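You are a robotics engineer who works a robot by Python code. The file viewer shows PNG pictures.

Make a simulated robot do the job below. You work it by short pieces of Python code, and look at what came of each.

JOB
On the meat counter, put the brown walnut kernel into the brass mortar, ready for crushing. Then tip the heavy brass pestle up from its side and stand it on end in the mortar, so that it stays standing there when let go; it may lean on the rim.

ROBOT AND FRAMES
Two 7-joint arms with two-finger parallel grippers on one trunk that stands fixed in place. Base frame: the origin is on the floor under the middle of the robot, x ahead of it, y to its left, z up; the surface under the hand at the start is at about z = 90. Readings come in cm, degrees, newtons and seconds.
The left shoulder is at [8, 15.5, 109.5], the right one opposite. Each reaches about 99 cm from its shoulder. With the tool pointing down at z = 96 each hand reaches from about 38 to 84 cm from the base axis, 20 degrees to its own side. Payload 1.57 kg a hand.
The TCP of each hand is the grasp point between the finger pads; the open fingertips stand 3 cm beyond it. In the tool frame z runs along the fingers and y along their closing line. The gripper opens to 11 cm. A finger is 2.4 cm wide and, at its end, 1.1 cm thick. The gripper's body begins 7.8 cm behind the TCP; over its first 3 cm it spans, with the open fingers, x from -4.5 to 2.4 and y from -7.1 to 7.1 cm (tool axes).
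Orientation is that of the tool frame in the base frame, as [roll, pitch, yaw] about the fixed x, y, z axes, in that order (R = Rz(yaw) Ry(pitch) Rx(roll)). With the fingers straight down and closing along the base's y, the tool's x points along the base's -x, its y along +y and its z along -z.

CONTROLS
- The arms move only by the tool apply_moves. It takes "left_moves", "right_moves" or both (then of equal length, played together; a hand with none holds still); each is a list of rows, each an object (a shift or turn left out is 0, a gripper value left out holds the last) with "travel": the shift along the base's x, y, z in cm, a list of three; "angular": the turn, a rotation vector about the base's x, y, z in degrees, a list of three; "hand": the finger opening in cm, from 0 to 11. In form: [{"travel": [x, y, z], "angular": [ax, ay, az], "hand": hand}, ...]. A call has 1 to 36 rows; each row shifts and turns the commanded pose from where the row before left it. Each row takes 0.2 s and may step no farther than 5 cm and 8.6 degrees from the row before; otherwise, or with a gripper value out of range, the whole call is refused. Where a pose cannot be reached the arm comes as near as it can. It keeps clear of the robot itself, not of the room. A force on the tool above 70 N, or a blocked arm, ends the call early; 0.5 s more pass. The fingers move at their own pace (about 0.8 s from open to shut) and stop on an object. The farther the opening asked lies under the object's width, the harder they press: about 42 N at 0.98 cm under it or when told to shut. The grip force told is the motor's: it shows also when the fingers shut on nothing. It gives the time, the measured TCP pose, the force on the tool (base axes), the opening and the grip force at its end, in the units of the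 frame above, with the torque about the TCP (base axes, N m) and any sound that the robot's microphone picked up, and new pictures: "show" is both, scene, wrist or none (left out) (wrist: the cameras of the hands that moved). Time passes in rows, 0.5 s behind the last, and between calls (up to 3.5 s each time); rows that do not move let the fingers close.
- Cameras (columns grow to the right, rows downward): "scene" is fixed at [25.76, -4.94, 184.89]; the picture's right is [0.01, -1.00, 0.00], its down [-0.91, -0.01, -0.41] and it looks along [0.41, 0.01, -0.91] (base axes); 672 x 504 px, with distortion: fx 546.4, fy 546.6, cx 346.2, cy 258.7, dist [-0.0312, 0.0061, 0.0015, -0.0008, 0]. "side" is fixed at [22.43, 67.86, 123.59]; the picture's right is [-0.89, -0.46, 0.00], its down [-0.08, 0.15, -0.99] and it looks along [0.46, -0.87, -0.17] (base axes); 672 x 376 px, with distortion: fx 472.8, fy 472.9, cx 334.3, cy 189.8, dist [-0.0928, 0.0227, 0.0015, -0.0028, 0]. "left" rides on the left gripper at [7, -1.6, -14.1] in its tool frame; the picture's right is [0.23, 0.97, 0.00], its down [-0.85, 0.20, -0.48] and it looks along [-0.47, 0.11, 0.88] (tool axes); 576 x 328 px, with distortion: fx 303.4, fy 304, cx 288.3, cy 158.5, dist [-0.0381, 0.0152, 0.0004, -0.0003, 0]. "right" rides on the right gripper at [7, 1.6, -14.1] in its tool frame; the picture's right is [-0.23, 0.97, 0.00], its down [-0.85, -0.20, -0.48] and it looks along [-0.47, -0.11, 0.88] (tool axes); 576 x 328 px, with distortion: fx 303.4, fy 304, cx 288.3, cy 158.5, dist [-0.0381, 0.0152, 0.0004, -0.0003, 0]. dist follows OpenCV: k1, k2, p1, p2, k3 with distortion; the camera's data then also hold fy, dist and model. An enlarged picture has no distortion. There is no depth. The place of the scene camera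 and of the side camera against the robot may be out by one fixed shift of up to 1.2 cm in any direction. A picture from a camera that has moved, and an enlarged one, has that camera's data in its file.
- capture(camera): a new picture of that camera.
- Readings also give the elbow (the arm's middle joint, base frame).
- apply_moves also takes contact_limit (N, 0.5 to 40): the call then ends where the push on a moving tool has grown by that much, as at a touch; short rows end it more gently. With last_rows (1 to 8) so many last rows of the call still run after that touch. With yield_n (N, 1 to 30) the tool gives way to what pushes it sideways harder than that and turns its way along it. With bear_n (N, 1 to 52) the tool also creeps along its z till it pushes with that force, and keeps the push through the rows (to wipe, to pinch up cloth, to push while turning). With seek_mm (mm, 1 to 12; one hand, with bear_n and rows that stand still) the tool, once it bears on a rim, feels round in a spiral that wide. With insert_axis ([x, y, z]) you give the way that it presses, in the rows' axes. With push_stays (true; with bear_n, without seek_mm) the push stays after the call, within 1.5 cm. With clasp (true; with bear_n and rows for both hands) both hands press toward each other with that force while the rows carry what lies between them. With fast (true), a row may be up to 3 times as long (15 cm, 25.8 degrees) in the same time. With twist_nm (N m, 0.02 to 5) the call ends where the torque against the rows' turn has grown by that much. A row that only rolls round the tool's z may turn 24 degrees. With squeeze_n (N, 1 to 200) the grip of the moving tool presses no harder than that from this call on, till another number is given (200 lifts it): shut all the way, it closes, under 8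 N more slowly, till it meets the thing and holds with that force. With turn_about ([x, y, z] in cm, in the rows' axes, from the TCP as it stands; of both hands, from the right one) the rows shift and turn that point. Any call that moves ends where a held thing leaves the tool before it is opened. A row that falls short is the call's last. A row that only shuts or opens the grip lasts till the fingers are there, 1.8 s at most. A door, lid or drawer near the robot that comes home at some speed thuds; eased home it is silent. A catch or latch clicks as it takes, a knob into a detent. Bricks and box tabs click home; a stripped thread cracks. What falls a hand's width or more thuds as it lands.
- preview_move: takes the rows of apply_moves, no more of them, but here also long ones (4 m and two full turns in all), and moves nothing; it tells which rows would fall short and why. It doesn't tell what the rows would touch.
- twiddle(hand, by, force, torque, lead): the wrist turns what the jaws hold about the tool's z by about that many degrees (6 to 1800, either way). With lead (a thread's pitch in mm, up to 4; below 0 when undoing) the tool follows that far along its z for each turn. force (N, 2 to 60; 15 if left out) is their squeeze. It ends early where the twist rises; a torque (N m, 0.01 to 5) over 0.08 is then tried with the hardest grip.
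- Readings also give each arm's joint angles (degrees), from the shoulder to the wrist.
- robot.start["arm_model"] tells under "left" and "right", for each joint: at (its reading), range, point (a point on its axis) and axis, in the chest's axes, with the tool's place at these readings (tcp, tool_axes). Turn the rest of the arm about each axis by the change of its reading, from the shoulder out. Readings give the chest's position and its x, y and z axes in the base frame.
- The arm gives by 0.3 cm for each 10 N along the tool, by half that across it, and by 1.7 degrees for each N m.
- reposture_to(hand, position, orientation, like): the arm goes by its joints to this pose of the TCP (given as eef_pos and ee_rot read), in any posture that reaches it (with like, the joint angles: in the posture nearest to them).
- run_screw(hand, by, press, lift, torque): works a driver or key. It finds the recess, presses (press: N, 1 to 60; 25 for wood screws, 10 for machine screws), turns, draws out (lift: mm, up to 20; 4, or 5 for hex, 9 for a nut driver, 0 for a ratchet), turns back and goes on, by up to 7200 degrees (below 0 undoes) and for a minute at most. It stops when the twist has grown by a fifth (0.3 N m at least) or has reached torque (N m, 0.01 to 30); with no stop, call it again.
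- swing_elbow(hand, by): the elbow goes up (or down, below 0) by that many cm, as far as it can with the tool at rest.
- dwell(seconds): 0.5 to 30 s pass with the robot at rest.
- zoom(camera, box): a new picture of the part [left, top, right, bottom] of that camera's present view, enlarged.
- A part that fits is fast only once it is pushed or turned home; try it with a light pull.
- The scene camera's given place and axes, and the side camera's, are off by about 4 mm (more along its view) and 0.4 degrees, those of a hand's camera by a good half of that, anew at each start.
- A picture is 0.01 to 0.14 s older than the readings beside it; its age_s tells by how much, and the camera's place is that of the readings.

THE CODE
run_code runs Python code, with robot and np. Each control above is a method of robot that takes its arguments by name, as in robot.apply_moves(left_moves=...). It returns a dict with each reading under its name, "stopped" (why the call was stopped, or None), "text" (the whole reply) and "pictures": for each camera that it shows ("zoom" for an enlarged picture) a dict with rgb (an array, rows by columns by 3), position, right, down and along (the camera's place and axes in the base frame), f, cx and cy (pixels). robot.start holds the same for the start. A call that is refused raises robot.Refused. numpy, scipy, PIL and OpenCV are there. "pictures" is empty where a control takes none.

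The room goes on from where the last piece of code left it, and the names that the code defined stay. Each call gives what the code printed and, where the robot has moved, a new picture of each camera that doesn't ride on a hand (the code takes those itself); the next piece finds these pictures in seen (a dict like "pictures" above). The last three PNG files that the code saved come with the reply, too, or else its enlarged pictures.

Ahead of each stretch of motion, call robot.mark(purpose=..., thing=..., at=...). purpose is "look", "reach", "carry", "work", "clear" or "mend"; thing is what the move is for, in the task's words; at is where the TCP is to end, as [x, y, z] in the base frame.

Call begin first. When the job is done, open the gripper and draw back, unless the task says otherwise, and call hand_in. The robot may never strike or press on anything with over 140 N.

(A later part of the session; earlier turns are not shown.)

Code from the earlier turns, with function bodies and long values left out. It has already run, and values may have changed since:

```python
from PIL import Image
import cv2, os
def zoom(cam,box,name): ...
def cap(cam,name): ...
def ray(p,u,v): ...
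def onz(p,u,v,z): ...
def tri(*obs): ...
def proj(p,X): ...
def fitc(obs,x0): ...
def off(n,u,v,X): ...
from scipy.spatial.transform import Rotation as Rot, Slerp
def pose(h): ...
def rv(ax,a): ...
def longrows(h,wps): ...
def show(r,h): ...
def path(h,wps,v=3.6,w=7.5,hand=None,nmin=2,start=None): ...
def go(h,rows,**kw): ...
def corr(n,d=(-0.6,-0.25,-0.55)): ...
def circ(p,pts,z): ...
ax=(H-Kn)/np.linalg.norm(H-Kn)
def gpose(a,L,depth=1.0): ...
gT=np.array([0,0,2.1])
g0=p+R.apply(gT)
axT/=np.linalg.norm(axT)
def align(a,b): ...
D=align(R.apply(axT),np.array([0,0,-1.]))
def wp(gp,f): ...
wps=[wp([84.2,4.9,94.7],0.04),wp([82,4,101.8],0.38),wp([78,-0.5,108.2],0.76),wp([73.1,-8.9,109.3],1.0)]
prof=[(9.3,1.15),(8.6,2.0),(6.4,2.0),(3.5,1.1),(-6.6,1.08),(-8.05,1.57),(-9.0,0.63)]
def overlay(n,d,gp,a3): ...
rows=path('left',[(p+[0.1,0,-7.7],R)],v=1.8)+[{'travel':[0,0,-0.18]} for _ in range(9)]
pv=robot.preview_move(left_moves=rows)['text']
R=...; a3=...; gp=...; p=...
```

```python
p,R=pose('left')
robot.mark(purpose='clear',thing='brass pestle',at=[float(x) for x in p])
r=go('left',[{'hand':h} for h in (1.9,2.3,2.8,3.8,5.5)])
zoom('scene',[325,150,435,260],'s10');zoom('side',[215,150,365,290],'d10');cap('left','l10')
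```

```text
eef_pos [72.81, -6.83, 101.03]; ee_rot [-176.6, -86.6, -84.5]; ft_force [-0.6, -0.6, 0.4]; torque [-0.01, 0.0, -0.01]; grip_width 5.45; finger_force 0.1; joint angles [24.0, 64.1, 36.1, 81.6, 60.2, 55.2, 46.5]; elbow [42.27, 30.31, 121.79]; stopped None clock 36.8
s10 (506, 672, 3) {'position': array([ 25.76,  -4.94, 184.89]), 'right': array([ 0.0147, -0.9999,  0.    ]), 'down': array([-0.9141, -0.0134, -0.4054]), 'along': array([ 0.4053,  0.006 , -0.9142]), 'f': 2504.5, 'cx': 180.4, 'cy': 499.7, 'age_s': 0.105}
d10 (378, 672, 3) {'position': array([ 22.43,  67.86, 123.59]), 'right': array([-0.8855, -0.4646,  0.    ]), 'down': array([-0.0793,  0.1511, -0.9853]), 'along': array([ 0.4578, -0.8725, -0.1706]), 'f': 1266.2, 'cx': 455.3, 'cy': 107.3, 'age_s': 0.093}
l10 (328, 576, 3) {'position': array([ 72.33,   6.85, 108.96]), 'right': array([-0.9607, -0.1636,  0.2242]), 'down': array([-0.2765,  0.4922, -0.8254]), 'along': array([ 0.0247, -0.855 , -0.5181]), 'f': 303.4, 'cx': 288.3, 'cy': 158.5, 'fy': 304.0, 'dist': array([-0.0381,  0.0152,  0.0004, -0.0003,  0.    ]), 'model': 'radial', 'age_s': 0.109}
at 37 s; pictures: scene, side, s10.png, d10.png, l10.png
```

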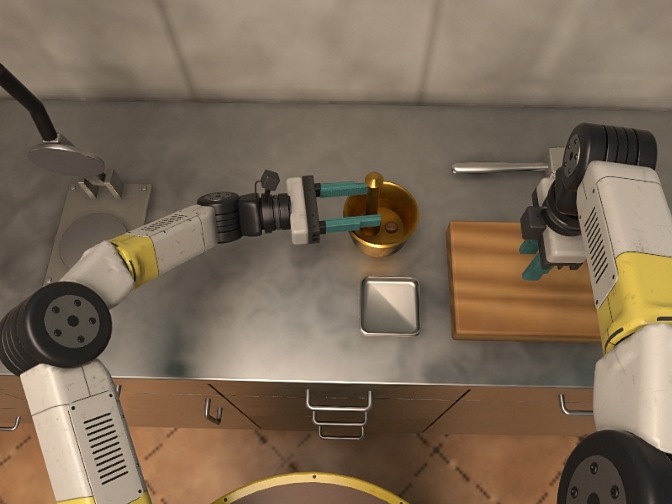

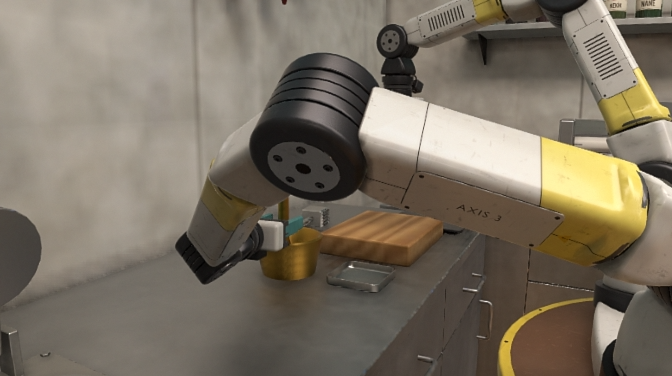

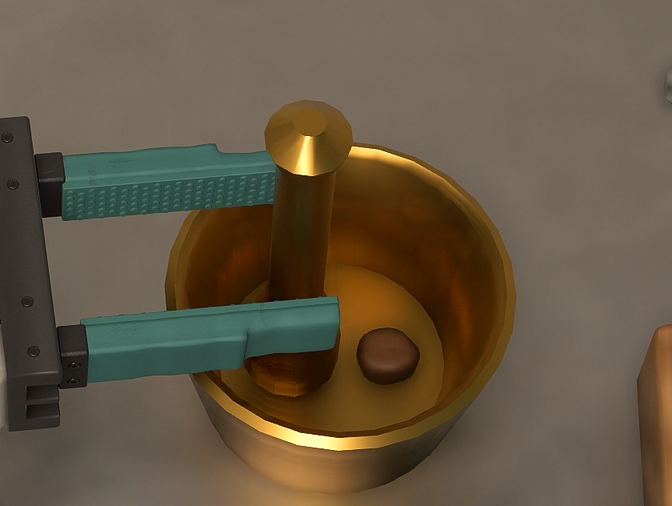

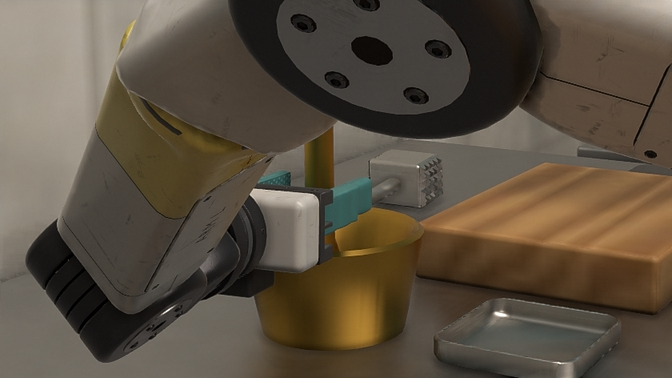

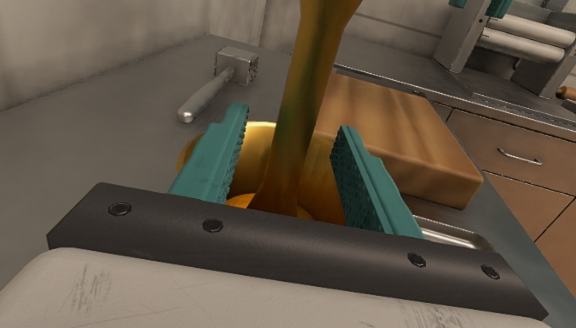

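```python
p,R=pose('left');z=R.apply([0,0,1])
rows=path('left',[(p-5*z+[0,0,0.8],R),([65,6,115],rv('x',35)*R)],v=3.2,hand=11)
pv=robot.preview_move(left_moves=rows)['text'];print(pv)
if 'every row' in pv:
    robot.mark(purpose='clear',thing='brass pestle',at=[65,6,115])
    r=go('left',rows)
    zoom('scene',[325,150,435,260],'s11');zoom('side',[215,150,365,290],'d11')
```

```text
every row is in reach
eef_pos [65.11, 6.31, 115.03]; ee_rot [-171.8, -51.6, -89.2]; ft_force [-0.3, -0.3, -0.9]; torque [-0.04, 0.0, 0.0]; grip_width 11.01; finger_force 0.1; joint angles [22.3, 26.7, 21.9, 90.8, 37.9, 61.6, 72.8]; elbow [27.78, 27.36, 141.65]; stopped None clock 39.1
s11 (506, 672, 3) {'position': array([ 25.76,  -4.94, 184.89]), 'right': array([ 0.0147, -0.9999,  0.    ]), 'down': array([-0.9141, -0.0134, -0.4054]), 'along': array([ 0.4053,  0.006 , -0.9142]), 'f': 2504.5, 'cx': 180.4, 'cy': 499.7, 'age_s': 0.112}
d11 (378, 672, 3) {'position': array([ 22.43,  67.86, 123.59]), 'right': array([-0.8855, -0.4646,  0.    ]), 'down': array([-0.0793,  0.1511, -0.9853]), 'along': array([ 0.4578, -0.8725, -0.1706]), 'f': 1266.2, 'cx': 455.3, 'cy': 107.3, 'age_s': 0.1}
at 39 s; pictures: scene, side, s11.png, d11.png
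```

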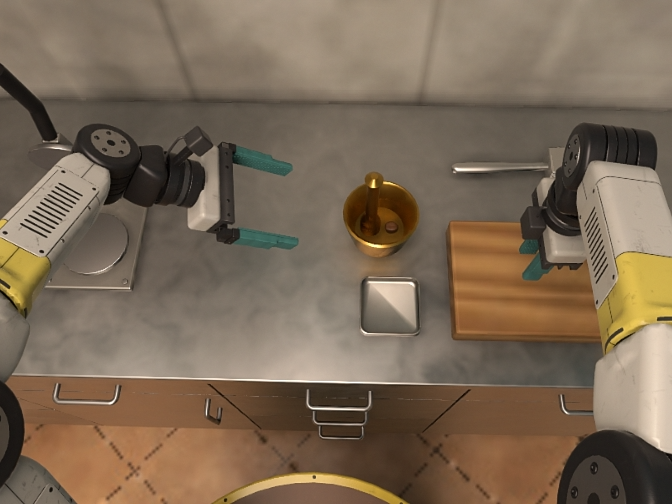

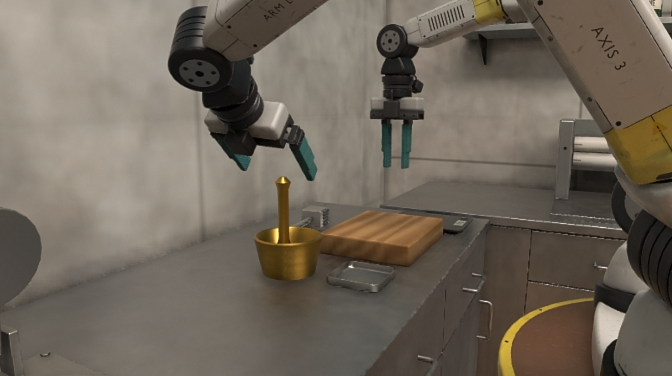

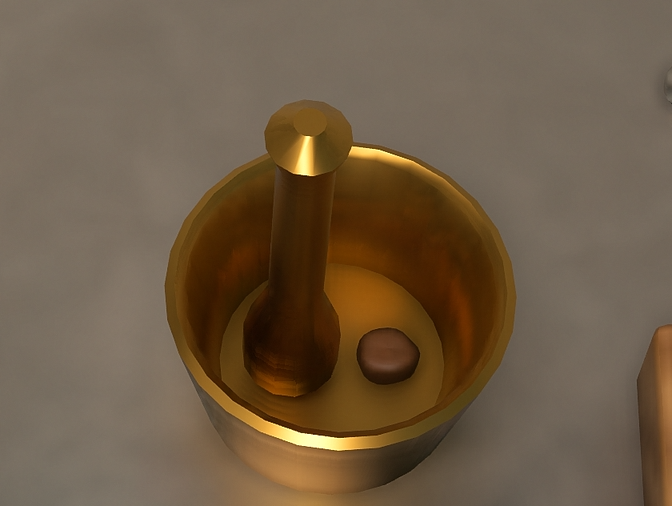

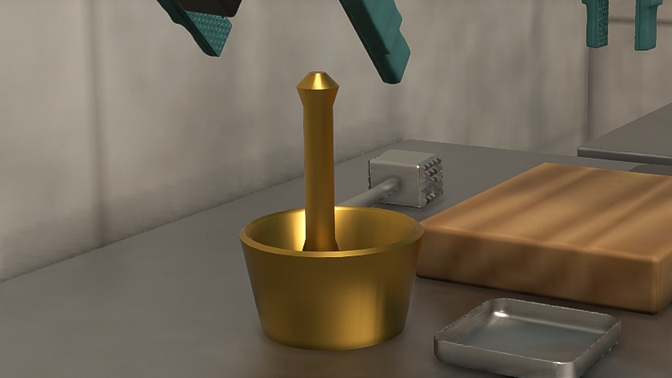

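Request:
hand_in()

```text
Handed in.
```

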